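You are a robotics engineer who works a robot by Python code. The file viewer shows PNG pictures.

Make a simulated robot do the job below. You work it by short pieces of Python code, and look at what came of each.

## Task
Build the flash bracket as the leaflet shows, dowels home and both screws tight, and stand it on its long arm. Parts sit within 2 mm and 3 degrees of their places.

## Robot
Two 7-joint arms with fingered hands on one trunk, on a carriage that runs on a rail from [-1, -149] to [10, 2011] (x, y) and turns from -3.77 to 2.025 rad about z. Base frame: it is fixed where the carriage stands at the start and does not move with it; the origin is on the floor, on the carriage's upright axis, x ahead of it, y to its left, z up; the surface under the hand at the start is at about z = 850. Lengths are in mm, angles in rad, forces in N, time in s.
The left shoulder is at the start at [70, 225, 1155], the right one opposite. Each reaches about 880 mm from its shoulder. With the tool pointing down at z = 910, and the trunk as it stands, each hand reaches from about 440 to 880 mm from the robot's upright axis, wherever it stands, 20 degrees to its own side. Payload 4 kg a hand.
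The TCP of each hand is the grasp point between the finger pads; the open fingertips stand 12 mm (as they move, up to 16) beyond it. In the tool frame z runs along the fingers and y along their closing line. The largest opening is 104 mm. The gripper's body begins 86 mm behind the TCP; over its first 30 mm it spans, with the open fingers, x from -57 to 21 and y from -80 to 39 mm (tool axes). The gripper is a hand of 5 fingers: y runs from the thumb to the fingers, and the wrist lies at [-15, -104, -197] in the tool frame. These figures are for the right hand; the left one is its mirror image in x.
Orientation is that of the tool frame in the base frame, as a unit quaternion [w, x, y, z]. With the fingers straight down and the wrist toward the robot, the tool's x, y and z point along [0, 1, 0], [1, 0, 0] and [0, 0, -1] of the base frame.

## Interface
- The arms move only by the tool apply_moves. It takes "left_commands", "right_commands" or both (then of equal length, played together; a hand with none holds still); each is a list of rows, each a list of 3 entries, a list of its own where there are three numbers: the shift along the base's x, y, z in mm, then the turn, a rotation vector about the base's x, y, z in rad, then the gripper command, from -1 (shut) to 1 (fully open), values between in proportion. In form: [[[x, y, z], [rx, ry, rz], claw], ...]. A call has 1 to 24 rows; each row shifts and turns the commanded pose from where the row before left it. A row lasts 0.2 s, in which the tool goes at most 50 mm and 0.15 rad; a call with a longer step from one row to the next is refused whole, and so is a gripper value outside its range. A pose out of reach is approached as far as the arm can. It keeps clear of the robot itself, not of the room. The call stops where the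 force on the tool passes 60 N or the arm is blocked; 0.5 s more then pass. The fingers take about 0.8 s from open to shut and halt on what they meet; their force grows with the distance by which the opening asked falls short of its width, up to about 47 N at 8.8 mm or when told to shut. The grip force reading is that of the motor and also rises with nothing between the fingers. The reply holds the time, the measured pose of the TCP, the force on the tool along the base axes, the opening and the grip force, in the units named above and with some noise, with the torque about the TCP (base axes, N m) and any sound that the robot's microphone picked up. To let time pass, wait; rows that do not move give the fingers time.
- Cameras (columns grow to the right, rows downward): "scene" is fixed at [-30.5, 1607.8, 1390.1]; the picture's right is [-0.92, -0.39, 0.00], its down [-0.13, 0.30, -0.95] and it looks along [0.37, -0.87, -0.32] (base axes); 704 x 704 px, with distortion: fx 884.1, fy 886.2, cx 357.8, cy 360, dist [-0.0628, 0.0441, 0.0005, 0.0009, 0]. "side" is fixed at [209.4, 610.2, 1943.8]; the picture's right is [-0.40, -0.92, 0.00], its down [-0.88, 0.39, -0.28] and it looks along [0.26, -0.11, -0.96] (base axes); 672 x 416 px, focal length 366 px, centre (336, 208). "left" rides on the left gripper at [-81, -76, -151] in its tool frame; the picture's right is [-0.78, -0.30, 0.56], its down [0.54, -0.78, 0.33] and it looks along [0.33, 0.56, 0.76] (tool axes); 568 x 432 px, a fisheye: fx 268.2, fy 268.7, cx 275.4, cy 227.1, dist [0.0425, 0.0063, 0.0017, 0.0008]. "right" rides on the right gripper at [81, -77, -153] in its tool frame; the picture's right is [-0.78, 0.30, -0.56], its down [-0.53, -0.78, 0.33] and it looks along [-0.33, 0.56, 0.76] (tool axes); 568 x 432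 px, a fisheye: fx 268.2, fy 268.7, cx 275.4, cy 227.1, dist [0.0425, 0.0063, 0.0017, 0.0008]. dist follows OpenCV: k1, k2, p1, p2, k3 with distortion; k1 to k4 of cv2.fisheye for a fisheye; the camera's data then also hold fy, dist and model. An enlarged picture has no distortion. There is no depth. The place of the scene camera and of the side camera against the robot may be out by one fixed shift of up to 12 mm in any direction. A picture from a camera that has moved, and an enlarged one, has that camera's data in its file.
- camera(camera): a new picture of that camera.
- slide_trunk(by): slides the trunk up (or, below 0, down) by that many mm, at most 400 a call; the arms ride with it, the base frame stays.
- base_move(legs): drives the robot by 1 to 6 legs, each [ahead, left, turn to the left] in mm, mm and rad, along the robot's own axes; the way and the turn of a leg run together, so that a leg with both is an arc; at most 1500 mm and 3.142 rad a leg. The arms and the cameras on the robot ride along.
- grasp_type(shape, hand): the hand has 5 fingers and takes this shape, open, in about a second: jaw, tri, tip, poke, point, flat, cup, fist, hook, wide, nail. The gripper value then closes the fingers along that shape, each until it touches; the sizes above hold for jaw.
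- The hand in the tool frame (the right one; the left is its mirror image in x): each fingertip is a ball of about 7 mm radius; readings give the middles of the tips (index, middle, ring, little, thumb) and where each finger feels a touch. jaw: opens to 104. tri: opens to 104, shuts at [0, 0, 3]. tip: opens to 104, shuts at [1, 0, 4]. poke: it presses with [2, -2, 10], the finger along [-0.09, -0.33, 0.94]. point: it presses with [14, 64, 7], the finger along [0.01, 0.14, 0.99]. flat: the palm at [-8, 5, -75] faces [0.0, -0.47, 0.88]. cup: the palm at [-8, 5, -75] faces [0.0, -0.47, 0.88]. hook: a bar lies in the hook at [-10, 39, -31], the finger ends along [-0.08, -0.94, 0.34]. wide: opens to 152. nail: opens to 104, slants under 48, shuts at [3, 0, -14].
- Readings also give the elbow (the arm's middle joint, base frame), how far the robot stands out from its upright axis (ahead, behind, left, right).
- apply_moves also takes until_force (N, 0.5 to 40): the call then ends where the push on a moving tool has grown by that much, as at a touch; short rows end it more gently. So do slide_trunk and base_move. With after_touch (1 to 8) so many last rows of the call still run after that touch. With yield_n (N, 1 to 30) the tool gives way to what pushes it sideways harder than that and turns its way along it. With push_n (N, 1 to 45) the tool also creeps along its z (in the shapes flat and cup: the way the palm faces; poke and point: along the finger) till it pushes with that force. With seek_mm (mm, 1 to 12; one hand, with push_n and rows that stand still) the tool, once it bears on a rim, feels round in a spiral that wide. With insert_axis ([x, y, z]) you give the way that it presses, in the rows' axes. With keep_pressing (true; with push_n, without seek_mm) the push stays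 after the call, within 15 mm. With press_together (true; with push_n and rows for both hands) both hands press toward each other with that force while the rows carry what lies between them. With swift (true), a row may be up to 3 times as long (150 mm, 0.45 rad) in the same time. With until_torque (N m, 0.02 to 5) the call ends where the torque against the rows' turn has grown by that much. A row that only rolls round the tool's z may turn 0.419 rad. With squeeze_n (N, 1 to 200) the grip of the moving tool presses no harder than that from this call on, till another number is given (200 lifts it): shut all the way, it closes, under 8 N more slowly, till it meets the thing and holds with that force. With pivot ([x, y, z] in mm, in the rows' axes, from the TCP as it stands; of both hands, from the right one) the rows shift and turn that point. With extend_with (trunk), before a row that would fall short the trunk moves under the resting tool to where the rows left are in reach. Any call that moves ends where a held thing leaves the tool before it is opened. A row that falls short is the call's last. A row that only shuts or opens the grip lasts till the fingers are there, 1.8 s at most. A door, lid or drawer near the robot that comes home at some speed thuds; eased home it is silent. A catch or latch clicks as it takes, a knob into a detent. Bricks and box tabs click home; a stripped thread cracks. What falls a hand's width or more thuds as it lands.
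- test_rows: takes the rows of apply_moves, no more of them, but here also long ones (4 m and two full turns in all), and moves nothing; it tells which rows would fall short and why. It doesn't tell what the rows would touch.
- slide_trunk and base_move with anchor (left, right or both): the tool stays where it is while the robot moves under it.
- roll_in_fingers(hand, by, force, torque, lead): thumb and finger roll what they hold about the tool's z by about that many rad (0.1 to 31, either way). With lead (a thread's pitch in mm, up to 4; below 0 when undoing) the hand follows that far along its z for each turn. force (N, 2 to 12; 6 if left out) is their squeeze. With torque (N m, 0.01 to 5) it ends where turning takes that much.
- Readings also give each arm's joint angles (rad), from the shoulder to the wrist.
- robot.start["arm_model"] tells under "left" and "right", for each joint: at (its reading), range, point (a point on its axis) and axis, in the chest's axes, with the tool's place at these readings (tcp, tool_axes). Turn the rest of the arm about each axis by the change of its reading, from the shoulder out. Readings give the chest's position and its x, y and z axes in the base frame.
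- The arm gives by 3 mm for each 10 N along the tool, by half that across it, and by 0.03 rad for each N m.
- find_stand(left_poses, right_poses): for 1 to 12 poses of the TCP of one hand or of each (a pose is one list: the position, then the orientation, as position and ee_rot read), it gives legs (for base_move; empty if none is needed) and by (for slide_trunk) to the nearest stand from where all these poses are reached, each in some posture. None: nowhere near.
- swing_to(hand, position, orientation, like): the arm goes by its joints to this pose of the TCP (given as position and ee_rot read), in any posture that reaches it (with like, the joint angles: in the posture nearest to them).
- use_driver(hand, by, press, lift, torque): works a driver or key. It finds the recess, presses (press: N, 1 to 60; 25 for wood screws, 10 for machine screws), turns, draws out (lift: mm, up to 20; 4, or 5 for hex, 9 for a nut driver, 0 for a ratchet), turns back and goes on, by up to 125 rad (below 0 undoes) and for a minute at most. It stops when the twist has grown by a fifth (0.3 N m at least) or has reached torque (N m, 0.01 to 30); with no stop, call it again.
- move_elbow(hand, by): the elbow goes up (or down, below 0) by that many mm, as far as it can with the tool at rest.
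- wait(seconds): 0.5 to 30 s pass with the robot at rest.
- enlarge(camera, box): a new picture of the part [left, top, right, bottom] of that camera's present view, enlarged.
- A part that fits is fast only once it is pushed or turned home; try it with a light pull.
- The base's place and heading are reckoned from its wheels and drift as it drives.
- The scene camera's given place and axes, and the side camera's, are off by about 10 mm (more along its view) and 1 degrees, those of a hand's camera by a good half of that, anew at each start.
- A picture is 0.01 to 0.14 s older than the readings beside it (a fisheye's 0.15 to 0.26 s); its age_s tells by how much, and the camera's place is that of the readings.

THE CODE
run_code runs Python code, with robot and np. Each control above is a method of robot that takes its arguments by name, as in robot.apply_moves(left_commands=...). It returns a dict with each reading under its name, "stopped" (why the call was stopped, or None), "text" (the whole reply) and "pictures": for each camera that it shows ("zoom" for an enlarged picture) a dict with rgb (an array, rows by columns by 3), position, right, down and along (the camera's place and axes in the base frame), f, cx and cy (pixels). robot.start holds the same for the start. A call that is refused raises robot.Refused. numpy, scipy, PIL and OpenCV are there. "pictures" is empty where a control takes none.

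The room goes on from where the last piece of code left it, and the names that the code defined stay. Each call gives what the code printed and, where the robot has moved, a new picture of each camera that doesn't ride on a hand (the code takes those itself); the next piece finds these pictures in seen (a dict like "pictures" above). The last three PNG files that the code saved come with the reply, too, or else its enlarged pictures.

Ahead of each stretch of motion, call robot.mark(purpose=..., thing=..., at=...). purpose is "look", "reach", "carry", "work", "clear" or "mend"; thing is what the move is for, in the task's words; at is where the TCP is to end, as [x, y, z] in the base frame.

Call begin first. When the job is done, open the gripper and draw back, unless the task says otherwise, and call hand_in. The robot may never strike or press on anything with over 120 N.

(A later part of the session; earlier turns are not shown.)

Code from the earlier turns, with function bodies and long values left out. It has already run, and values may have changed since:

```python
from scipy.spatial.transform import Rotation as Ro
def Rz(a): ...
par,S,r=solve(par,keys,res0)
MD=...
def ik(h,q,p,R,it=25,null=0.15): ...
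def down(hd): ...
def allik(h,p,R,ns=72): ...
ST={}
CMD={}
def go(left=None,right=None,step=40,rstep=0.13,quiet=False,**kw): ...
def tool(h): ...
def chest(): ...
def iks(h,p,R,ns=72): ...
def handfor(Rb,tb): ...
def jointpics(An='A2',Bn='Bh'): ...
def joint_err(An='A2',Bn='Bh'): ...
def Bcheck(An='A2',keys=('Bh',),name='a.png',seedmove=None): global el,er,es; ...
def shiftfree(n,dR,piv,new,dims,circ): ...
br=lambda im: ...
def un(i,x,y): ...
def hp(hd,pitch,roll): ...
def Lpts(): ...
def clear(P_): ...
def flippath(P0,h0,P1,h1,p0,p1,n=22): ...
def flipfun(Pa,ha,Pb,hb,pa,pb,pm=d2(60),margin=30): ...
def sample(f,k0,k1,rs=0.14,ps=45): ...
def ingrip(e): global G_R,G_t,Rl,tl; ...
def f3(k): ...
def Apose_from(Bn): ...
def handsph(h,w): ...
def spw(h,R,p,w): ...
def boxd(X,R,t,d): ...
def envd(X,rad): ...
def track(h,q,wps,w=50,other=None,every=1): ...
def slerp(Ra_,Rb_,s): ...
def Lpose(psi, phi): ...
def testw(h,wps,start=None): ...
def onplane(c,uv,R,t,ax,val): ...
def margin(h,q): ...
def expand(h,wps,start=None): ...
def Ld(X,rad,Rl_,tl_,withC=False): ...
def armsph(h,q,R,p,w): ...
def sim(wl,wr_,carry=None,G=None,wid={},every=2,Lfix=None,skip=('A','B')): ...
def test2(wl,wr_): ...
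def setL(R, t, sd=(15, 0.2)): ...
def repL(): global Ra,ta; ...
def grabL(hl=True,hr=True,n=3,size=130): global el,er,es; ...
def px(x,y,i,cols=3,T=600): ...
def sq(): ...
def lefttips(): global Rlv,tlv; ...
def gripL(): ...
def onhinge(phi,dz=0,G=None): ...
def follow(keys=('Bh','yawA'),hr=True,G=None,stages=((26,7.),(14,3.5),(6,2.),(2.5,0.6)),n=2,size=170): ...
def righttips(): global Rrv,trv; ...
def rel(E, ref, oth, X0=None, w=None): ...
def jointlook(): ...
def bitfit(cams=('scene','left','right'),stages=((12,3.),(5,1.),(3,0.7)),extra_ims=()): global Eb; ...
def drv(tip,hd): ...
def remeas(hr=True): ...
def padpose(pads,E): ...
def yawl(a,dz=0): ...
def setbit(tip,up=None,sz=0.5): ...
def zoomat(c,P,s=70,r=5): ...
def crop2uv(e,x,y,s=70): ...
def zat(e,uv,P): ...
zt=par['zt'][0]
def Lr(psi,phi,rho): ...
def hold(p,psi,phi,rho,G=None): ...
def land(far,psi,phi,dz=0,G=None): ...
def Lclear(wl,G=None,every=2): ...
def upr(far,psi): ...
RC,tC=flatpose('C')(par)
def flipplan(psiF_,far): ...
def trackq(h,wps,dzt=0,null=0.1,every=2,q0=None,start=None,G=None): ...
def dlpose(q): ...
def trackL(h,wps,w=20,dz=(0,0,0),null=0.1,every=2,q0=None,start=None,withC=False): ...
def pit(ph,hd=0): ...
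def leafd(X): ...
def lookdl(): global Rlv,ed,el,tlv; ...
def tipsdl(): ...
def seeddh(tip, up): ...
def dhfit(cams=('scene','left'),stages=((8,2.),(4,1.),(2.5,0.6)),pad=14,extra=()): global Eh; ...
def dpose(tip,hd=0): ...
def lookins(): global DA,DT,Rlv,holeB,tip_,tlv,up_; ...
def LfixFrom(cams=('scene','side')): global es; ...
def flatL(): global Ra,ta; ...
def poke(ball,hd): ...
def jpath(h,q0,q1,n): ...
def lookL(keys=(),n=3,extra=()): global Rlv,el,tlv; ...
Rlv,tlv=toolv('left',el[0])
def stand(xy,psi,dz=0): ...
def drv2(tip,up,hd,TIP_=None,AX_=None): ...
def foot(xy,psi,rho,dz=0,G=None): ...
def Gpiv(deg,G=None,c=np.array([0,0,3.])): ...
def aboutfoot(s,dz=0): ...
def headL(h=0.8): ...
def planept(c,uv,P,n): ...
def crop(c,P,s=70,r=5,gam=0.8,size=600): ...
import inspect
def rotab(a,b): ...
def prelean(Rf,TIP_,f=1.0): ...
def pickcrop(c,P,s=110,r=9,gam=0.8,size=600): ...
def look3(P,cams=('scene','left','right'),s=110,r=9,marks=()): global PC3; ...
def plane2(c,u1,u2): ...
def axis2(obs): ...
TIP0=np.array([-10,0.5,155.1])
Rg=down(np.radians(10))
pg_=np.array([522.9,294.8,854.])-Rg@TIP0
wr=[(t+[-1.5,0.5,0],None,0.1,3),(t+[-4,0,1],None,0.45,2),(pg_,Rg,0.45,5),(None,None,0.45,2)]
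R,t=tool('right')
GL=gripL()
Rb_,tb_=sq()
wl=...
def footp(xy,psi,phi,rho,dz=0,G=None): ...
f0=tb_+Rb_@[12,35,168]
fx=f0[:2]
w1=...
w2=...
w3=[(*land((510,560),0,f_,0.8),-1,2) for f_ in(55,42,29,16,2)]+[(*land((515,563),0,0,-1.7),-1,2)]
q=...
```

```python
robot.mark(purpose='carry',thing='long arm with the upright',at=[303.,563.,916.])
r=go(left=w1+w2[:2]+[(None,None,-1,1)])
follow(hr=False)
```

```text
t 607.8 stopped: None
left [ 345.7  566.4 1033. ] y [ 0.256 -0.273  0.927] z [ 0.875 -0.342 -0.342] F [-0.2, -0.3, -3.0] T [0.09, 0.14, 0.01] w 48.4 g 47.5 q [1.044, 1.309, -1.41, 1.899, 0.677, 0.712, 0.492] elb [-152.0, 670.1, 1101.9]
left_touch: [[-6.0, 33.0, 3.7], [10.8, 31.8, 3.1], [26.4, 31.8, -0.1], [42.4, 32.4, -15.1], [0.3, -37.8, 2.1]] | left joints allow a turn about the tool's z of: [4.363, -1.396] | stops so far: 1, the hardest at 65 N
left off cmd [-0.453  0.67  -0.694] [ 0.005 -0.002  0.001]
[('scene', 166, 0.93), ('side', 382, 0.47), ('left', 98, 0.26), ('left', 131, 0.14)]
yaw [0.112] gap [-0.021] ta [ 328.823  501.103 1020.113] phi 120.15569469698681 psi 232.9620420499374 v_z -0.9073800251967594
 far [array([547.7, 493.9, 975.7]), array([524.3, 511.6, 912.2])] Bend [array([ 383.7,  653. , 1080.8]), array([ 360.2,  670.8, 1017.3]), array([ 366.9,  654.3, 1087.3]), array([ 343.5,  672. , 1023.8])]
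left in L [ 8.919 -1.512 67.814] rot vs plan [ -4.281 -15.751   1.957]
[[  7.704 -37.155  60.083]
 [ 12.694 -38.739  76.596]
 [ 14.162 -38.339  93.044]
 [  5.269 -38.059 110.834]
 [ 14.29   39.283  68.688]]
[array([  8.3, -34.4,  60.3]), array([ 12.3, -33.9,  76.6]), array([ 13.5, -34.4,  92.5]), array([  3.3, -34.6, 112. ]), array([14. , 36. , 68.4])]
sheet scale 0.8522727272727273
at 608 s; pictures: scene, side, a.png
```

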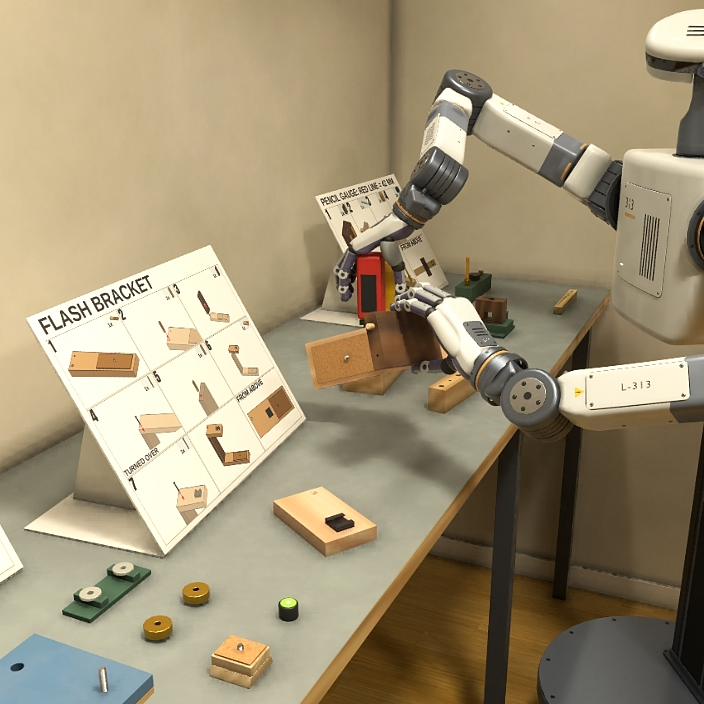

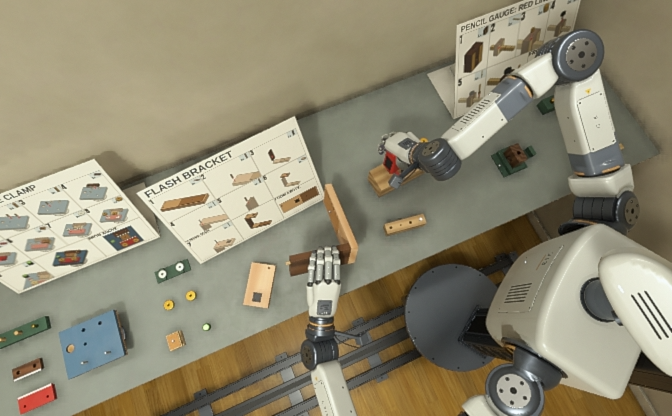

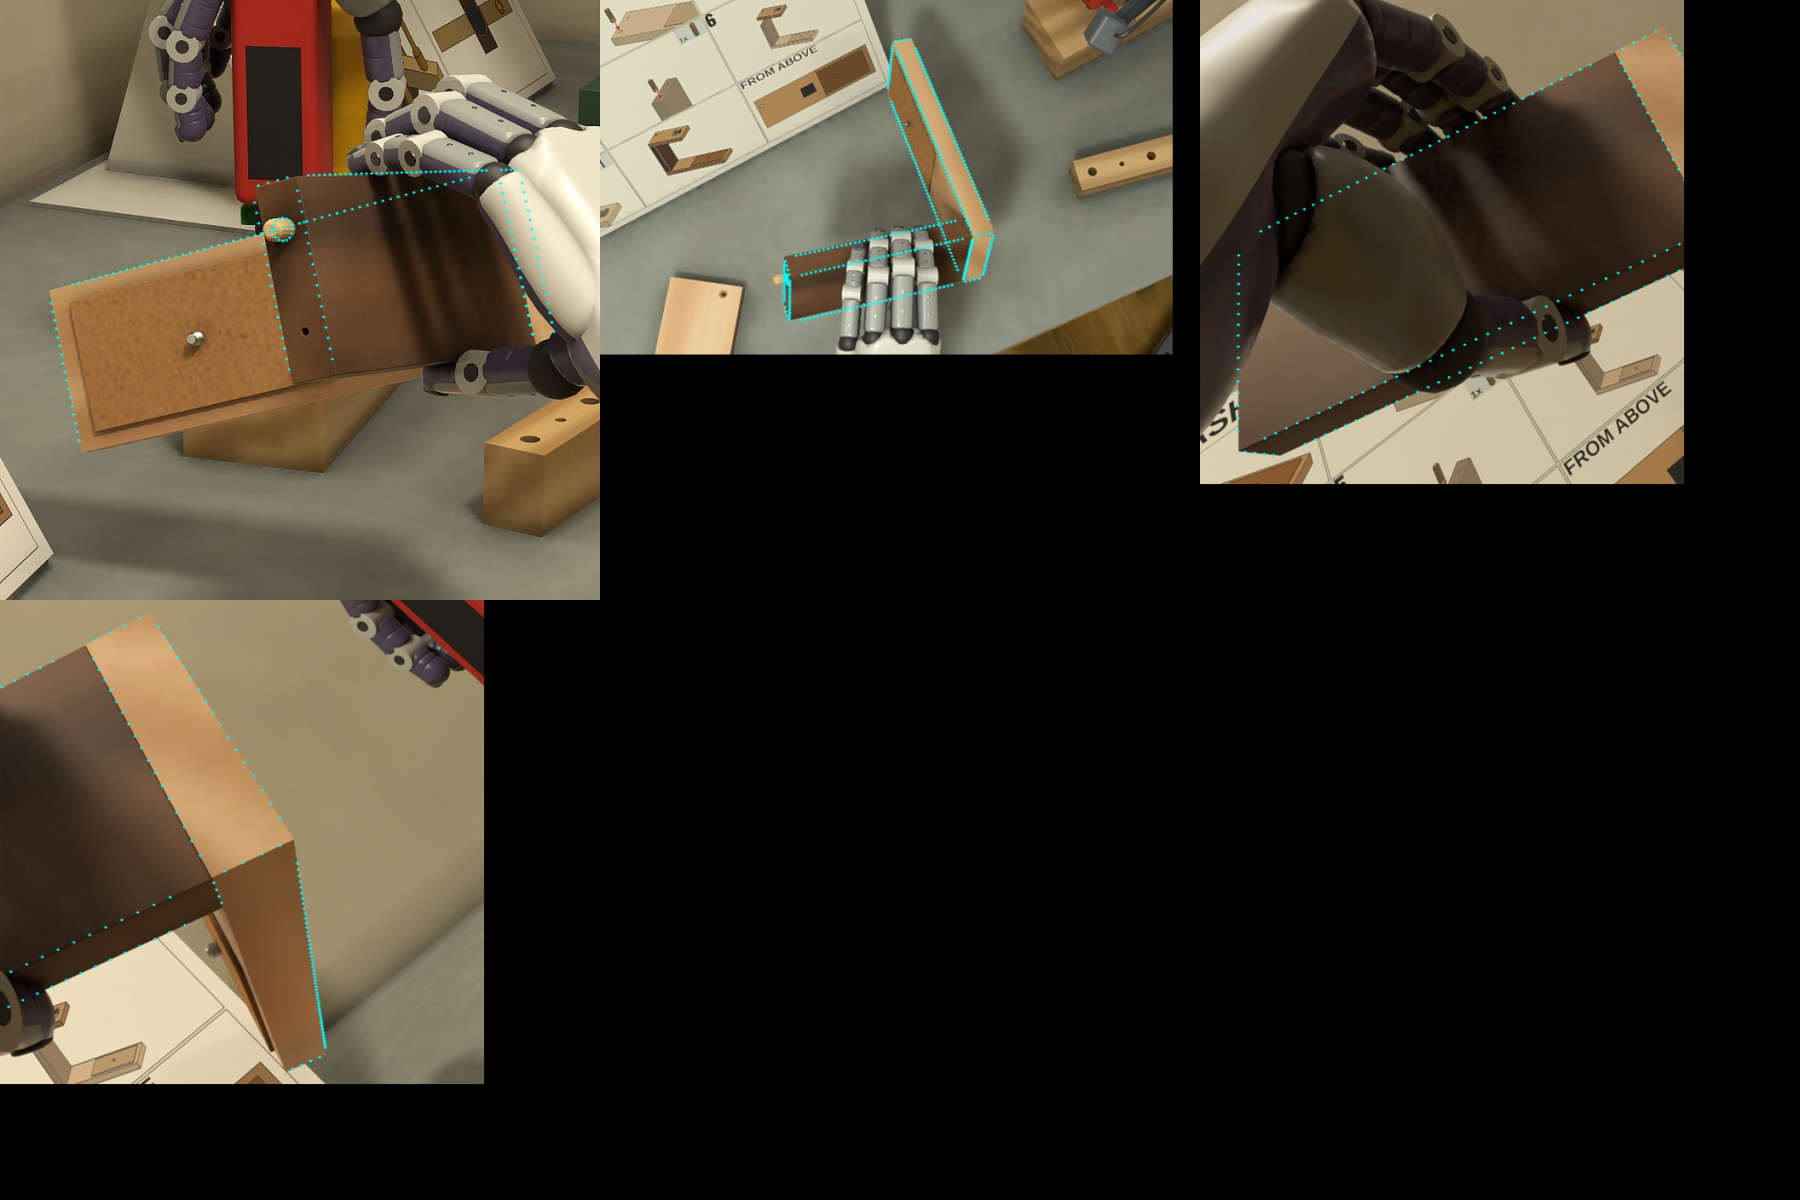

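```python
par['yawA'][0]=np.radians(0.6)
GL=gripL();CMD['left']=(Rlv,tlv)
wl=[(*hold([388,572,1074],-2,42,140),-1,7),(*land((510,560),0,58,14),-1,7),(None,None,-1,2)]
Lclear(wl)
r=go(left=wl)
follow(hr=False)
```

```text
(2, {'table': 44}, -37)
(4, {'table': 33}, -49)
(6, {'table': 27}, -56)
(8, {'table': 22, 'leaflet': 44}, -59)
(10, {'table': 16, 'leaflet': 38}, -55)
(12, {'table': 13, 'leaflet': 32}, -47)
(14, {'table': 13, 'leaflet': 24}, -33)
(16, {'table': 14, 'leaflet': 24}, -33)
t 611.5 stopped: None
left [ 452.9  559.4 1080.1] y [-0.055 -0.997  0.045] z [ 0.282 -0.058 -0.958] F [-0.1, 0.6, -2.5] T [0.01, 0.05, 0.0] w 48.5 g 47.1 q [1.895, 0.531, -1.829, 1.049, -0.557, 1.473, 1.339] elb [100.6, 634.1, 1240.0]
left_mean force: [-0.14, -0.12, -3.25] | left_touch: [[-6.1, 33.1, 3.8], [11.2, 31.9, 3.1], [27.4, 30.9, -0.1], [42.3, 31.2, -14.0], [-1.2, -37.0, 1.7]] | right_mean force: [0.38, -0.36, 0.23] | left joints allow a turn about the tool's z of: [4.712, -1.396] | stops so far: 1, the hardest at 65 N
left off cmd [-1.589 -0.363  0.685] [-0.004 -0.004 -0.   ]
[('scene', 383, 0.28), ('side', 142, 0.89), ('left', 103, 0.28), ('left', 125, 0.16)]
yaw [0.571] gap [-0.021] ta [ 392.679  556.455 1050.727] phi 121.08525293448686 psi 180.97853551303416 v_z -0.00812350613979035
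 far [array([522.3, 522.2, 871.9]), array([521.1, 592.2, 871.3])] Bend [array([ 546.4,  524.7, 1122.3]), array([ 545.2,  594.6, 1121.8]), array([ 537.1,  524.6, 1137.7]), array([ 535.9,  594.6, 1137.2])]
left in L [ 8.952 -1.303 68.415] rot vs plan [ -3.527 -14.551   2.757]
[[  8.294 -36.838  60.138]
 [ 12.944 -38.615  76.73 ]
 [ 14.051 -38.444  93.211]
 [  4.774 -38.523 110.805]
 [ 13.809  39.518  67.843]]
[array([  8.9, -34.2,  60.2]), array([ 12.6, -33.9,  77.2]), array([ 13.6, -33.6,  93.7]), array([  3.9, -34. , 111.6]), array([12.8, 35.6, 68.3])]
sheet scale 0.8522727272727273
at 611 s; pictures: scene, side, a.png
```

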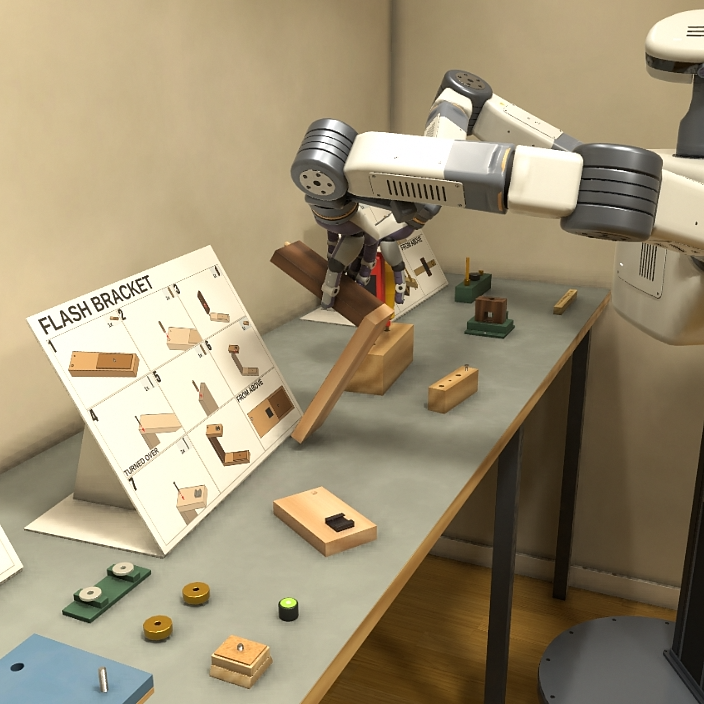

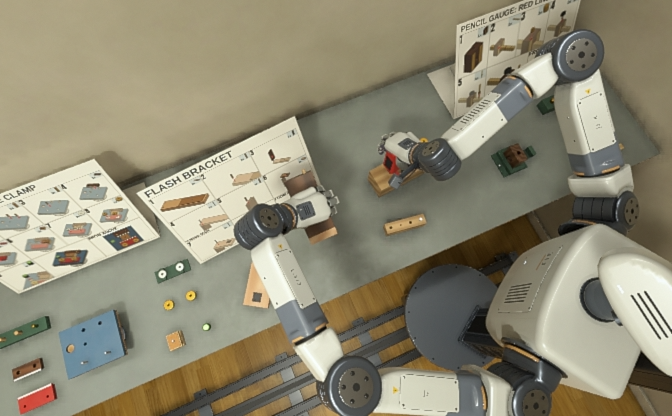

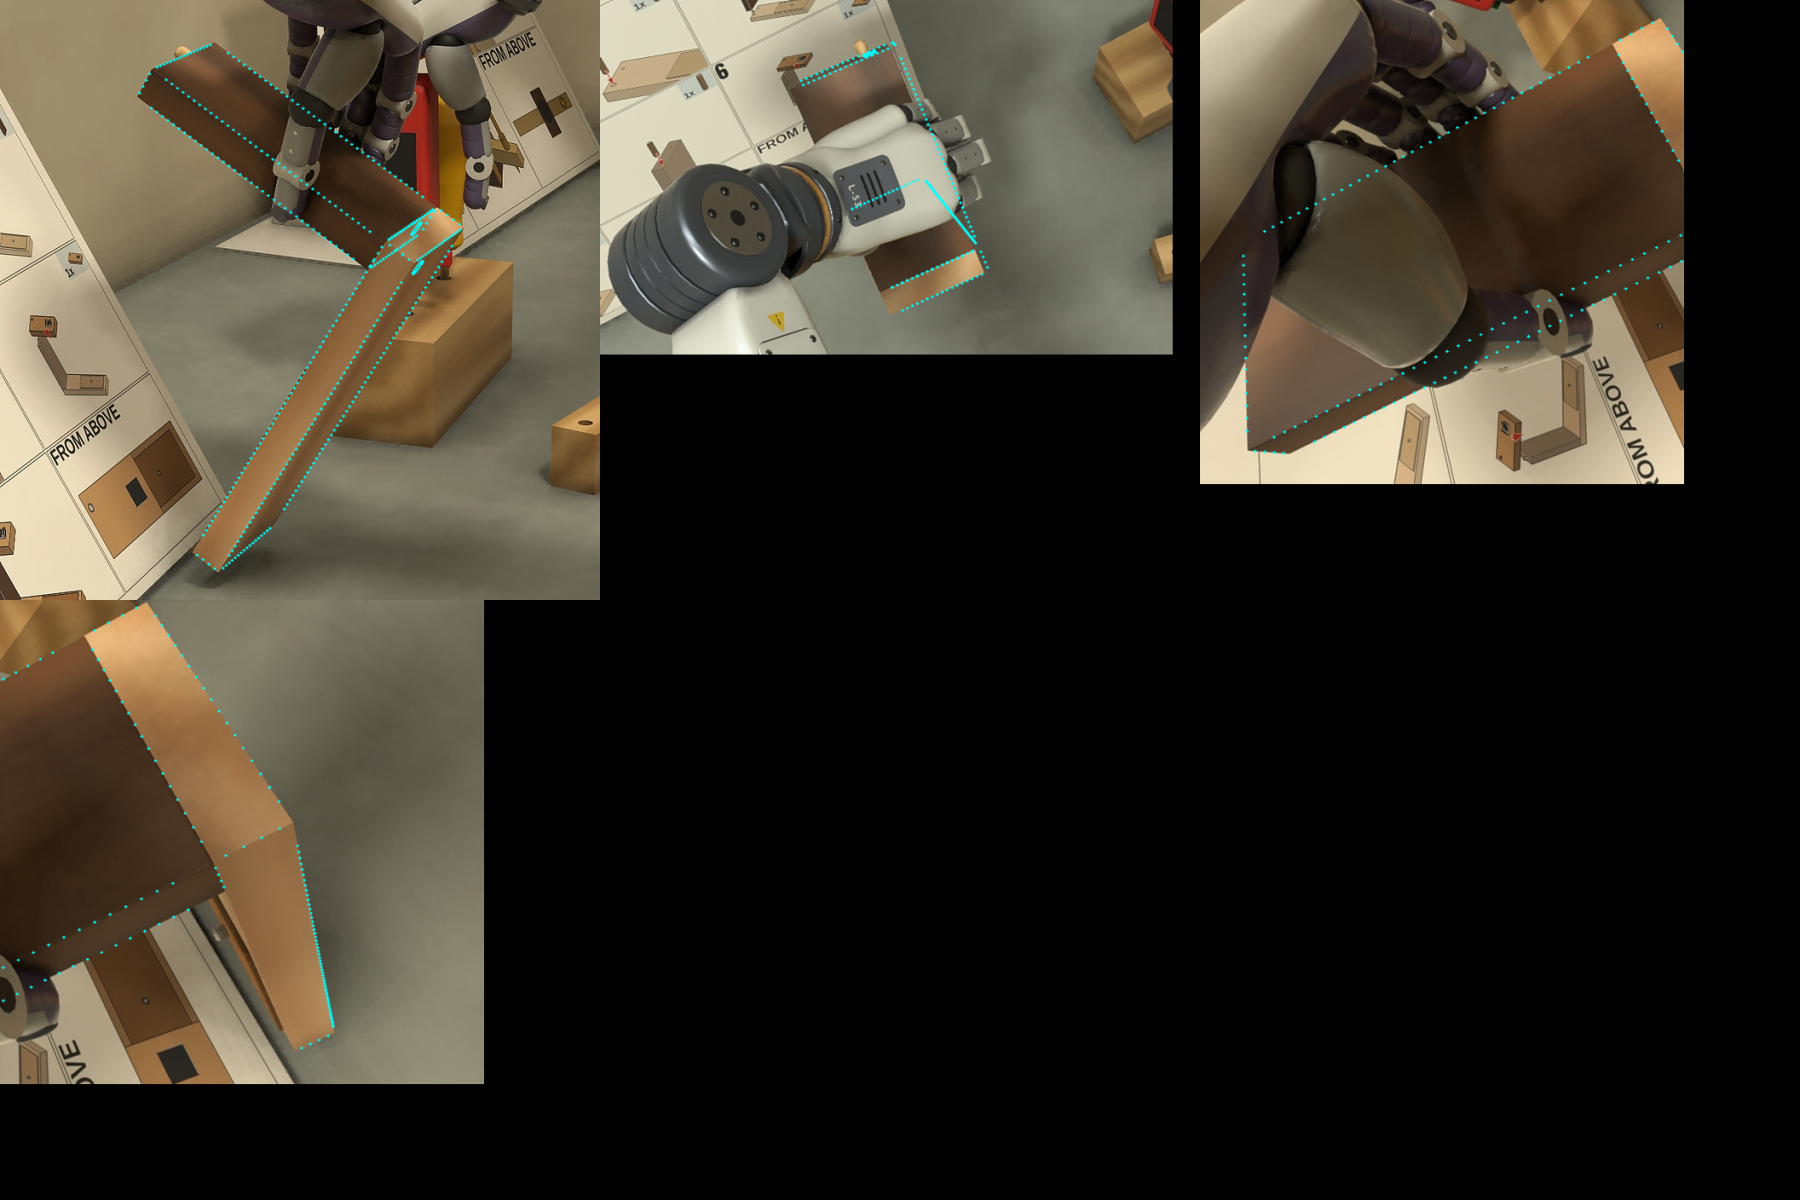

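```python
GL=gripL();CMD['left']=(Rlv,tlv)
print(MD['right']['rng'],chest(),ST['trunk travel left (down, up)'],ST['stands out'],ST['robot x, y, heading'],ST['right_joint angles'])
def R2q(R): x,y,z,w=Ro.from_matrix(R).as_quat();return [float(w),float(x),float(y),float(z)]
def pz(p,R): return [float(x) for x in p]+R2q(R)
pL,RL=land((515,563),0,0,-1.7);taF=np.array([295,563,zt])
pC=tC+RC@[22,0,12];pP=taF+[22,0,180]
for nm,ps in(('C58',[pz(pC,down(np.radians(58.2))),pz(pP,down(np.radians(-90)))]),('C-122',[pz(pC,down(np.radians(-121.8))),pz(pP,down(np.radians(90)))])):
    print(nm,robot.find_stand(left_poses=[pz(pL,RL)],right_poses=ps)['text'])
```

```text
[[-1.152  2.967]
 [-0.401  2.566]
 [-2.566  2.566]
 [ 0.035  2.513]
 [-2.862  2.862]
 [-2.007  2.007]
 [-3.002  3.002]] (array([[ 0.846, -0.534,  0.001],
       [ 0.534,  0.846,  0.   ],
       [-0.001,  0.   ,  1.   ]]), array([   1.7,  119.1, 1149.9])) [-646.0, 294.0] [1242.0, 369.0, 1848.0, 479.0] [0.1, 116.1, 0.563] [2.133, 0.532, -2.054, 1.998, -1.843, 1.365, -1.29]
C58 legs: [[113.4, 178.0, 0.0]]
by: 0.0
C-122 legs: [[203.2, 318.6, 0.0], [0.0, 0.0, 0.262]]
by: -200.0
at 611 s; pictures: scene, side
```

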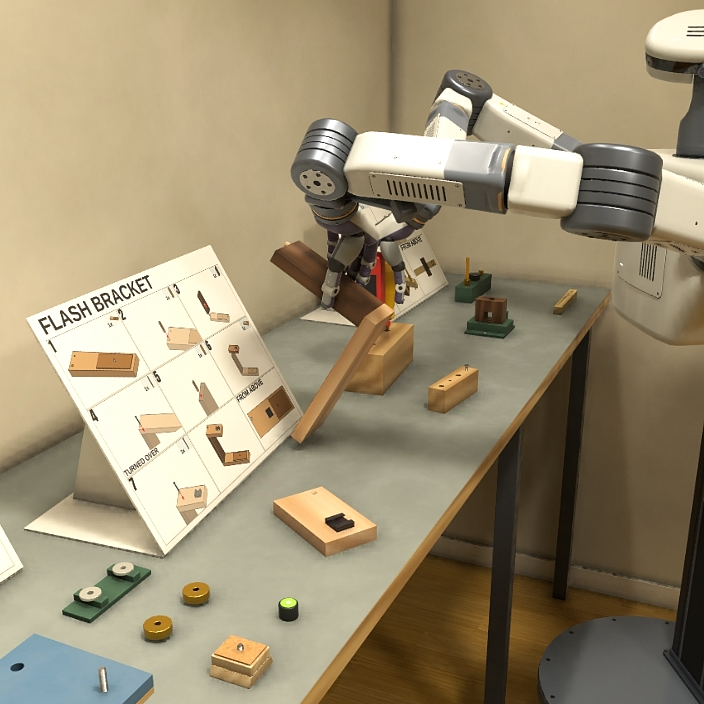

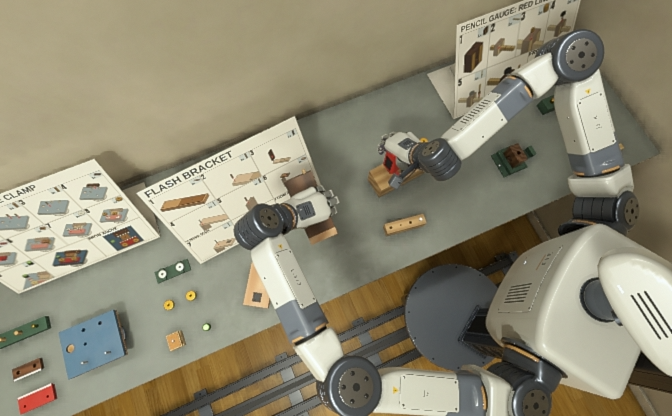

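```python
def chestat(yb,hb,dz=0):
    Rc,o=chest();b=ST['robot x, y, heading'];Rr=Rz(hb-b[2]);return Rr@Rc,Rr@(o-[b[0],b[1],0])+[0.005*(yb-116),yb,dz]
def best(h,p,R,ch,br=None,zmin=1000):
    Rc,o=ch;Q,E=allik(h,Rc.T@(np.array(p)-o),Rc.T@R,48)
    if len(Q)==0: return -9,None,None
    E=E@Rc.T+o;rng=MD[h]['rng'];m=np.minimum(Q-rng[:,0],rng[:,1]-Q).min(1);ok=E[:,2]>zmin
    if br is not None: ok&=br(Q)
    if not ok.any(): return -8,None,None
    i=np.argmax(np.where(ok,m,-9));return m[i],Q[i],E[i]
brR=lambda Q:(Q[:,5]>0)&(Q[:,2]<0)
brL=lambda Q:(Q[:,5]>0)&(Q[:,2]<0)
h2=taF+[9,18,186]
PS={'Cpick':(pC,down(np.radians(58.2))),'Cplace':(pP,down(np.radians(-90))),'Cpick2':(pC,down(np.radians(-121.8))),'Cplace2':(pP,down(np.radians(90))),'drv':(pg_,Rg),'screw':(np.array([364,269,1060.]),down(np.radians(10))),'s2hi':(h2+[0,0,205],down(np.radians(50))),'s2hi0':(h2+[0,0,205],down(np.radians(10)))}
for yb in(116,190,260,330):
    for hb in(0.3,0.563,0.8,1.05):
        ch=chestat(yb,hb);print(yb,hb,'L %.2f'%best('left',pL,RL,ch,brL)[0],' '.join('%s %.2f/%.2f'%(n,best('right',p,R,ch,brR)[0],best('right',p,R,ch)[0]) for n,(p,R) in PS.items()))
```

```text
116 0.3 L 0.48 Cpick -9.00/-9.00 Cplace -9.00/-9.00 Cpick2 -9.00/-9.00 Cplace2 0.05/0.05 drv 0.63/0.63 screw 0.38/0.38 s2hi -9.00/-9.00 s2hi0 -9.00/-9.00
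116 0.563 L 0.59 Cpick -9.00/-9.00 Cplace -9.00/-9.00 Cpick2 -9.00/-9.00 Cplace2 0.39/0.40 drv 0.52/0.52 screw 0.20/0.20 s2hi 0.13/0.13 s2hi0 -9.00/-9.00
116 0.8 L 0.76 Cpick -9.00/-9.00 Cplace -9.00/-9.00 Cpick2 -9.00/-9.00 Cplace2 0.59/0.72 drv 0.32/0.32 screw 0.03/0.03 s2hi 0.42/0.42 s2hi0 0.16/0.16
116 1.05 L 0.99 Cpick 0.55/0.55 Cplace 0.07/0.07 Cpick2 -9.00/-9.00 Cplace2 0.59/0.59 drv 0.14/0.14 screw -9.00/-9.00 s2hi 0.52/0.52 s2hi0 0.35/0.35
190 0.3 L 0.26 Cpick -9.00/-9.00 Cplace -9.00/-9.00 Cpick2 -9.00/-9.00 Cplace2 0.28/0.28 drv 0.54/0.54 screw 0.16/0.16 s2hi 0.09/0.09 s2hi0 -9.00/-9.00
190 0.563 L 0.38 Cpick -9.00/-9.00 Cplace -9.00/-9.00 Cpick2 -9.00/-9.00 Cplace2 0.54/0.60 drv 0.32/0.32 screw -9.00/-9.00 s2hi 0.36/0.36 s2hi0 0.13/0.13
190 0.8 L 0.54 Cpick 0.39/0.39 Cplace 0.12/0.12 Cpick2 -9.00/-9.00 Cplace2 0.54/0.54 drv 0.14/0.14 screw -9.00/-9.00 s2hi 0.55/0.55 s2hi0 0.33/0.33
190 1.05 L 0.75 Cpick 0.70/0.80 Cplace 0.21/0.21 Cpick2 -9.00/-9.00 Cplace2 0.33/0.33 drv -9.00/-9.00 screw -9.00/-9.00 s2hi 0.43/0.43 s2hi0 0.28/0.28
260 0.3 L 0.09 Cpick -9.00/-9.00 Cplace -9.00/-9.00 Cpick2 -9.00/-9.00 Cplace2 0.42/0.47 drv 0.38/0.38 screw -9.00/-9.00 s2hi 0.31/0.31 s2hi0 0.10/0.10
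260 0.563 L 0.22 Cpick 0.26/0.26 Cplace 0.09/0.09 Cpick2 -9.00/-9.00 Cplace2 0.50/0.50 drv 0.17/0.17 screw -9.00/-9.00 s2hi 0.55/0.55 s2hi0 0.32/0.32
260 0.8 L 0.37 Cpick 0.61/0.62 Cplace 0.25/0.25 Cpick2 -9.00/-9.00 Cplace2 0.31/0.31 drv 0.01/0.01 screw -9.00/-9.00 s2hi 0.51/0.51 s2hi0 0.29/0.29
260 1.05 L 0.57 Cpick 0.63/0.82 Cplace 0.28/0.28 Cpick2 -9.00/-9.00 Cplace2 0.11/0.11 drv -9.00/-9.00 screw -9.00/-9.00 s2hi 0.34/0.34 s2hi0 0.21/0.21
330 0.3 L -9.00 Cpick 0.12/0.12 Cplace 0.02/0.02 Cpick2 -9.00/-9.00 Cplace2 0.47/0.49 drv 0.25/0.25 screw -9.00/-9.00 s2hi 0.50/0.50 s2hi0 0.31/0.31
330 0.563 L 0.09 Cpick 0.48/0.48 Cplace 0.24/0.24 Cpick2 -9.00/-9.00 Cplace2 0.28/0.28 drv 0.06/0.06 screw -9.00/-9.00 s2hi 0.51/0.51 s2hi0 0.30/0.30
330 0.8 L 0.25 Cpick 0.63/0.81 Cplace 0.33/0.33 Cpick2 -9.00/-9.00 Cplace2 0.10/0.10 drv -9.00/-9.00 screw -9.00/-9.00 s2hi 0.45/0.45 s2hi0 0.26/0.26
330 1.05 L 0.43 Cpick 0.55/0.58 Cplace 0.30/0.30 Cpick2 0.27/0.27 Cplace2 -9.00/-9.00 drv -9.00/-9.00 screw -9.00/-9.00 s2hi 0.27/0.27 s2hi0 0.12/0.12
at 611 s; pictures: none, as the robot has not moved
```

```python
pC=tC+RC@[40,0,12];pP=taF+[40,0,180]
out=[]
for dz in(0,80,160):
  for yb in(160,220,280,340):
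    for hb in(0.563,0.75,0.95,1.15):
        ch=chestat(yb,hb,dz);m=[best('left',pL,RL,ch,brL)[0],best('right',pC,down(np.radians(58.2)),ch,brR)[0],best('right',pP,down(np.radians(-90)),ch,brR)[0],best('right',pP+[0,0,40],down(np.radians(-90)),ch,brR)[0]]
        out.append((round(min(m),2),dz,yb,hb,np.round(m,2)))
for o_ in sorted(out,key=lambda x:-x[0])[:14]: print(o_)
print([o_ for o_ in sorted(out,key=lambda x:-x[0]) if o_[1]==0][:5])
out=[]
for dz in(0,80,160):
  for yb in(60,116,170,220):
    for hb in(0.45,0.563,0.7,0.85,1.0):
        ch=chestat(yb,hb,dz);m=[best('left',pL,RL,ch,brL)[0],best('right',pg_,Rg,ch,brR)[0],max(best('right',[364,275,1060.],down(np.radians(a)),ch,brR)[0] for a in(10,-30)),best('right',h2+[0,0,205],down(np.radians(50)),ch,brR)[0],best('right',h2+[0,0,150],down(np.radians(50)),ch,brR)[0]]
        out.append((round(min(m),2),dz,yb,hb,np.round(m,2)))
for o_ in sorted(out,key=lambda x:-x[0])[:14]: print(o_)
```

```text
(np.float64(0.38), 160, 340, 0.75, array([0.59, 0.38, 0.43, 0.39]))
(np.float64(0.37), 80, 340, 0.75, array([0.37, 0.48, 0.38, 0.37]))
(np.float64(0.36), 80, 340, 0.95, array([0.5 , 0.41, 0.36, 0.36]))
(np.float64(0.36), 160, 280, 0.95, array([0.81, 0.4 , 0.4 , 0.36]))
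(np.float64(0.34), 160, 280, 0.75, array([0.68, 0.43, 0.37, 0.34]))
(np.float64(0.33), 80, 280, 0.95, array([0.6 , 0.5 , 0.35, 0.33]))
(np.float64(0.32), 80, 280, 1.15, array([0.76, 0.42, 0.33, 0.32]))
(np.float64(0.32), 160, 220, 1.15, array([0.78, 0.43, 0.37, 0.32]))
(np.float64(0.31), 80, 280, 0.75, array([0.46, 0.51, 0.34, 0.31]))
(np.float64(0.31), 80, 340, 1.15, array([0.65, 0.33, 0.34, 0.31]))
(np.float64(0.31), 160, 220, 0.95, array([0.94, 0.53, 0.36, 0.31]))
(np.float64(0.31), 160, 280, 1.15, array([0.78, 0.31, 0.39, 0.38]))
(np.float64(0.3), 160, 340, 0.563, array([0.5 , 0.37, 0.31, 0.3 ]))
(np.float64(0.28), 160, 340, 0.95, array([0.72, 0.28, 0.41, 0.41]))
[(np.float64(0.27), 0, 340, 0.95, array([0.34, 0.58, 0.33, 0.27])), (np.float64(0.25), 0, 340, 1.15, array([0.49, 0.48, 0.29, 0.25])), (np.float64(0.23), 0, 280, 0.95, array([0.45, 0.64, 0.26, 0.23])), (np.float64(0.21), 0, 280, 0.75, array([0.3 , 0.56, 0.25, 0.21])), (np.float64(0.2), 0, 280, 1.15, array([0.61, 0.58, 0.26, 0.2 ]))]
(np.float64(0.38), 160, 60, 0.85, array([0.98, 0.48, 0.38, 0.42, 0.43]))
(np.float64(0.37), 80, 60, 0.85, array([1.04, 0.43, 0.37, 0.38, 0.41]))
(np.float64(0.32), 0, 60, 0.85, array([1.  , 0.42, 0.36, 0.32, 0.37]))
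(np.float64(0.3), 0, 60, 1.0, array([1.01, 0.32, 0.3 , 0.51, 0.56]))
(np.float64(0.3), 0, 116, 0.7, array([0.68, 0.4 , 0.35, 0.3 , 0.33]))
(np.float64(0.3), 160, 116, 0.7, array([1.04, 0.44, 0.3 , 0.36, 0.37]))
(np.float64(0.29), 80, 116, 0.7, array([0.83, 0.39, 0.29, 0.34, 0.36]))
(np.float64(0.27), 0, 170, 0.563, array([0.43, 0.37, 0.27, 0.3 , 0.32]))
(np.float64(0.26), 160, 60, 1.0, array([0.86, 0.36, 0.26, 0.61, 0.61]))
(np.float64(0.25), 80, 60, 1.0, array([0.98, 0.31, 0.25, 0.57, 0.58]))
(np.float64(0.24), 0, 116, 0.85, array([0.8 , 0.28, 0.24, 0.48, 0.52]))
(np.float64(0.23), 160, 170, 0.563, array([0.8 , 0.41, 0.23, 0.34, 0.33]))
(np.float64(0.22), 80, 170, 0.563, array([0.59, 0.36, 0.22, 0.33, 0.34]))
(np.float64(0.21), 80, 170, 0.45, array([0.53, 0.45, 0.3 , 0.21, 0.21]))
at 611 s; pictures: none, as the robot has not moved
```

```python
w3=[(*land((511,561),0,55,2.5),-1,2)]+[(*land((511,561),0,f_,0.6),-1,2) for f_ in(44,33,22,12,4)]+[(*land((513,562),0,0.8,-0.5),-1,2),(None,None,-1,3)]
Lclear(w3)
r=go(left=w3)
follow(hr=False)
```

```text
(2, {'table': 2, 'leaflet': 18}, -42)
(4, {'table': 0, 'leaflet': 20}, -78)
(6, {'table': 0, 'leaflet': 24}, -111)
(8, {'table': 0, 'leaflet': 25}, -140)
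(10, {'table': 0, 'leaflet': 25}, -162)
(12, {'table': 0, 'leaflet': 25}, -176)
(14, {'table': 0, 'leaflet': 22}, -181)
(16, {'table': 0, 'leaflet': 22}, -181)
t 615.0 stopped: None
left [300.1 564.1 923.4] y [-0.06  -0.997 -0.043] z [ 0.962 -0.046 -0.268] F [-1.2, -0.5, -2.9] T [-0.07, 0.03, -0.05] w 48.0 g 47.0 q [1.204, 1.393, -1.656, 1.941, -0.131, 0.663, -0.195] elb [-175.6, 666.6, 1121.9]
left_mean force: [-0.02, -0.17, -2.2] | left_touch: [[-6.1, 32.8, 3.9], [10.7, 31.3, 3.7], [27.1, 30.0, -0.2], [41.8, 30.2, -13.5], [0.0, -36.8, 2.4]] | right_mean force: [0.35, -0.01, -0.07] | left joints allow a turn about the tool's z of: [2.094, -3.491] | stops so far: 1, the hardest at 65 N
left off cmd [-2.281  1.156  0.631] [0.008 0.002 0.003]
[('scene', 384, 0.1), ('side', 150, 1.04), ('left', 102, 0.34), ('left', 130, 0.27)]
yaw [0.582] gap [-0.021] ta [291.584 566.12  854.241] phi 179.06504350086053 psi 180.71593812773386 v_z 0.004088872760458444
 far [array([512.3, 533.8, 868.5]), array([511.4, 603.8, 868.8])] Bend [array([ 312.8,  530.7, 1021.8]), array([ 311.9,  600.7, 1022.1]), array([ 294.8,  530.5, 1022.1]), array([ 293.9,  600.5, 1022.4])]
left in L [ 8.712 -1.321 68.221] rot vs plan [ -3.443 -14.322   2.742]
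[[  9.481 -37.166  60.417]
 [ 12.911 -37.672  77.496]
 [ 13.763 -38.449  93.045]
 [  4.415 -38.538 110.603]
 [ 14.421  39.066  69.677]]
[array([  8.8, -33.9,  60. ]), array([ 12.9, -33.3,  76.4]), array([ 13.2, -32.7,  93.3]), array([  4. , -33. , 110.8]), array([13.4, 35.2, 69.1])]
sheet scale 0.8522727272727273
at 615 s; pictures: scene, side, a.png
```

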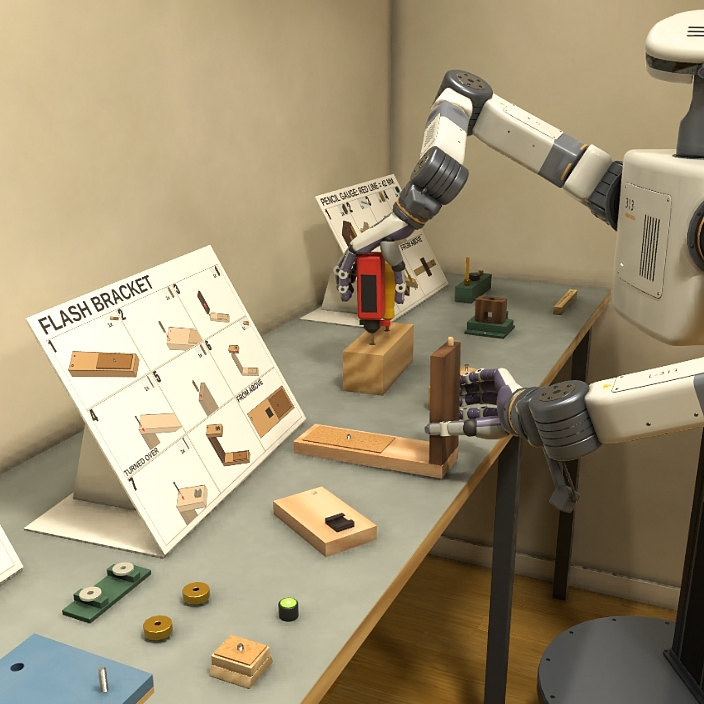

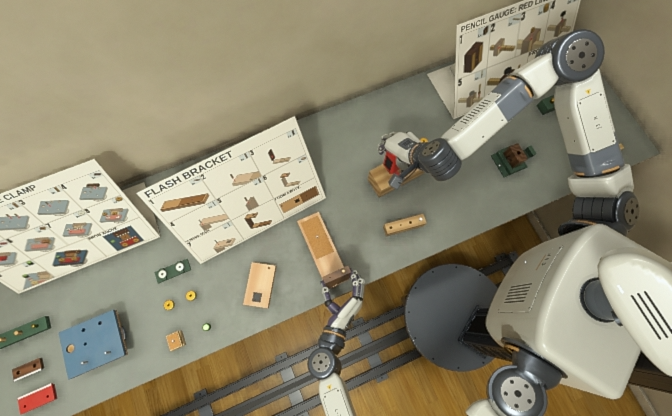

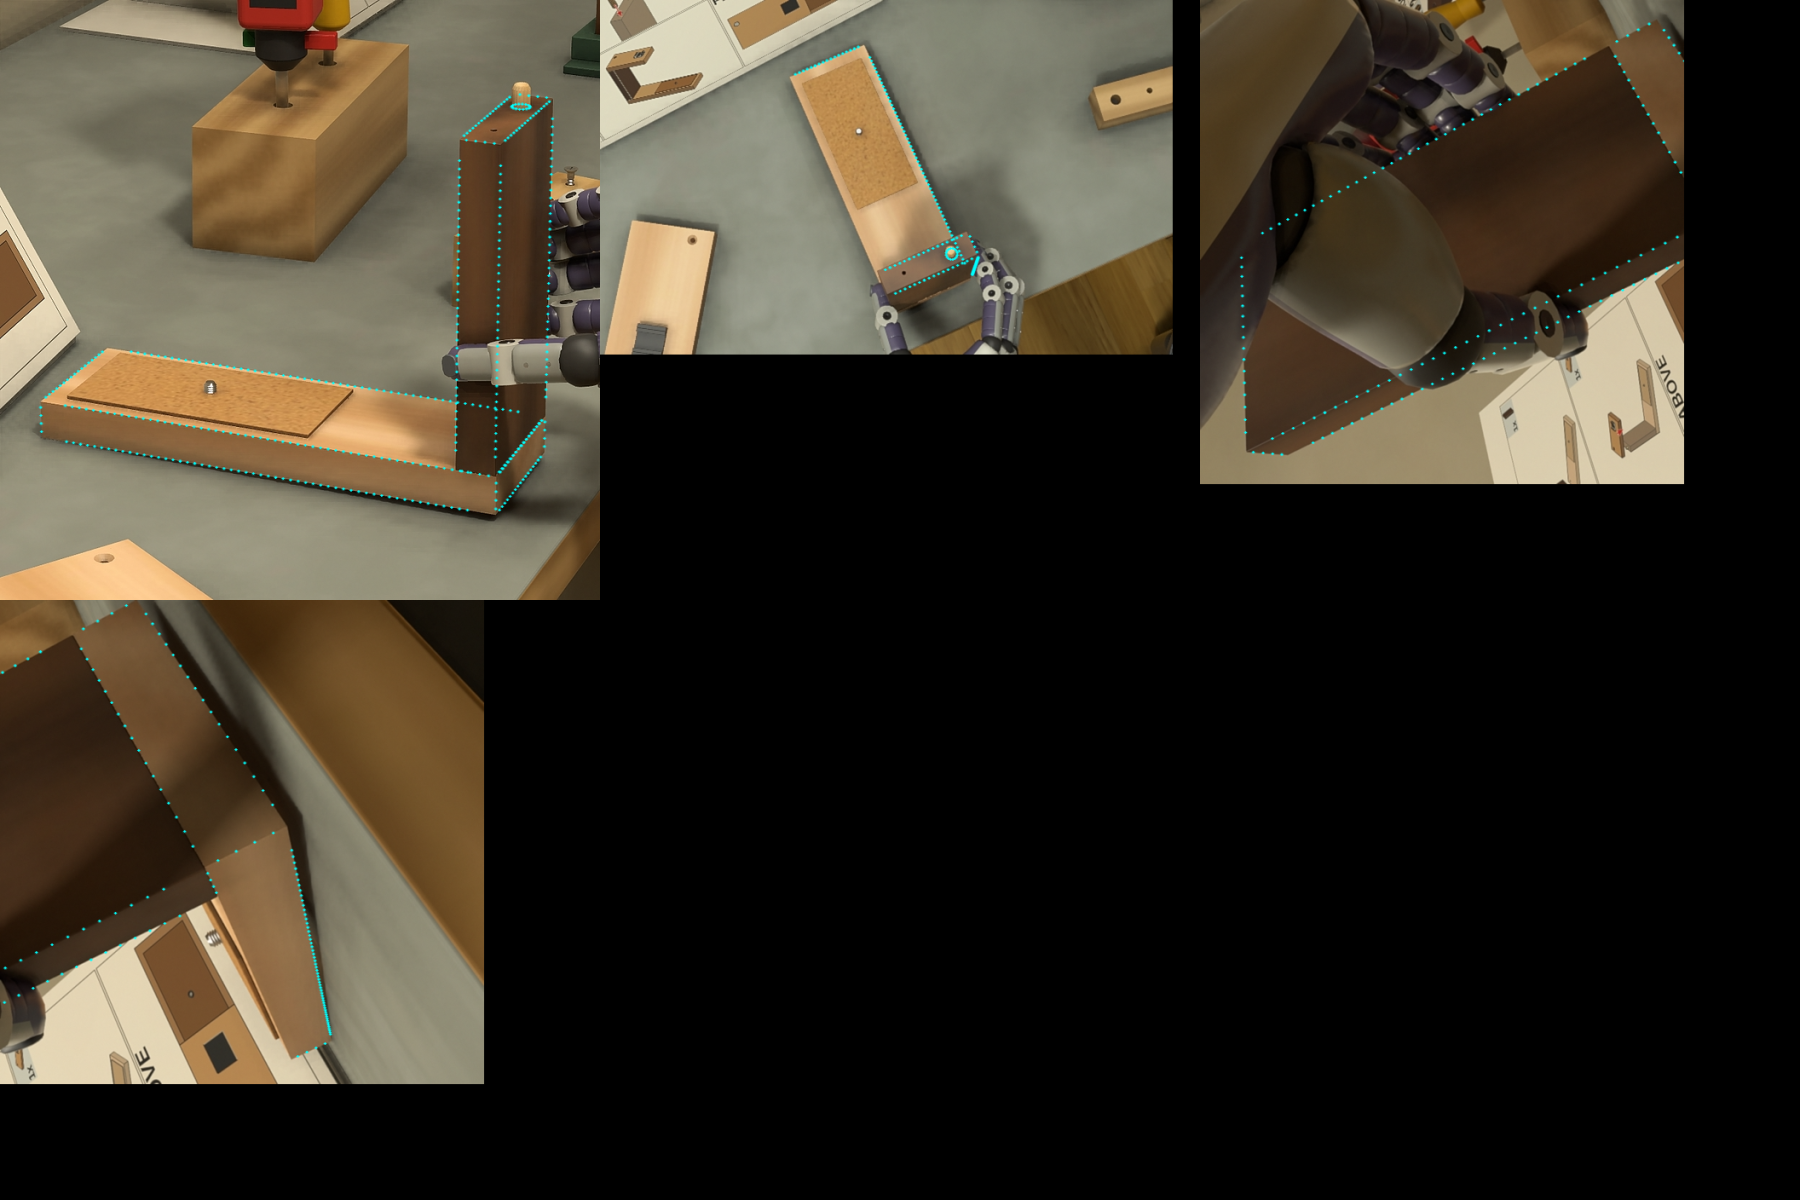

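```python
GL=gripL();CMD['left']=(Rlv,tlv)
r=go(left=[(*land((513,568),0.3,0,-3.5),-1,3),(None,None,-1,3)])
follow(hr=False)
```

```text
t 616.4 stopped: None
left [298.8 562.8 916.9] y [-0.059 -0.998 -0.038] z [ 0.966 -0.048 -0.254] F [-2.0, 0.4, 5.1] T [-0.11, 0.0, -0.01] w 48.0 g 46.6 q [1.178, 1.384, -1.649, 1.925, -0.096, 0.674, -0.246] elb [-176.2, 667.8, 1115.8]
left_mean force: [-0.92, 0.32, 3.87] | left_touch: [[-4.9, 33.2, 4.0], [11.6, 32.0, 4.3], [27.2, 31.2, 0.0], [41.6, 31.0, -14.1], [0.4, -37.0, 1.9]] | right_mean force: [-0.03, 0.29, -0.09] | left joints allow a turn about the tool's z of: [2.094, -3.491] | stops so far: 1, the hardest at 65 N
left off cmd [-2.836 -2.902  3.822] [ 0.001  0.005 -0.003]
[('scene', 380, 0.11), ('side', 101, 0.3), ('left', 104, 0.32), ('left', 129, 0.2)]
yaw [0.601] gap [-0.021] ta [292.654 565.904 850.302] phi -179.9610232352337 psi 180.89286124439965 v_z -1.2848136876043841e-05
 far [array([513.2, 534.3, 868.5]), array([512.1, 604.3, 868.5])] Bend [array([ 311.1,  531.2, 1018.3]), array([ 310. ,  601.2, 1018.3]), array([ 293.1,  530.9, 1018.3]), array([ 292. ,  600.9, 1018.3])]
left in L [ 8.699 -1.349 67.474] rot vs plan [ -3.648 -14.46    2.59 ]
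[[  9.335 -37.219  59.775]
 [ 12.809 -37.685  76.847]
 [ 14.149 -38.961  92.664]
 [  4.395 -38.426 109.978]
 [ 15.176  39.772  69.085]]
[array([  9.1, -34.4,  60.5]), array([ 13.5, -34.1,  76.4]), array([ 13.3, -33.9,  92.6]), array([  3.3, -33.6, 110.1]), array([13.2, 35.4, 68.7])]
sheet scale 0.8522727272727273
at 616 s; pictures: scene, side, a.png
```

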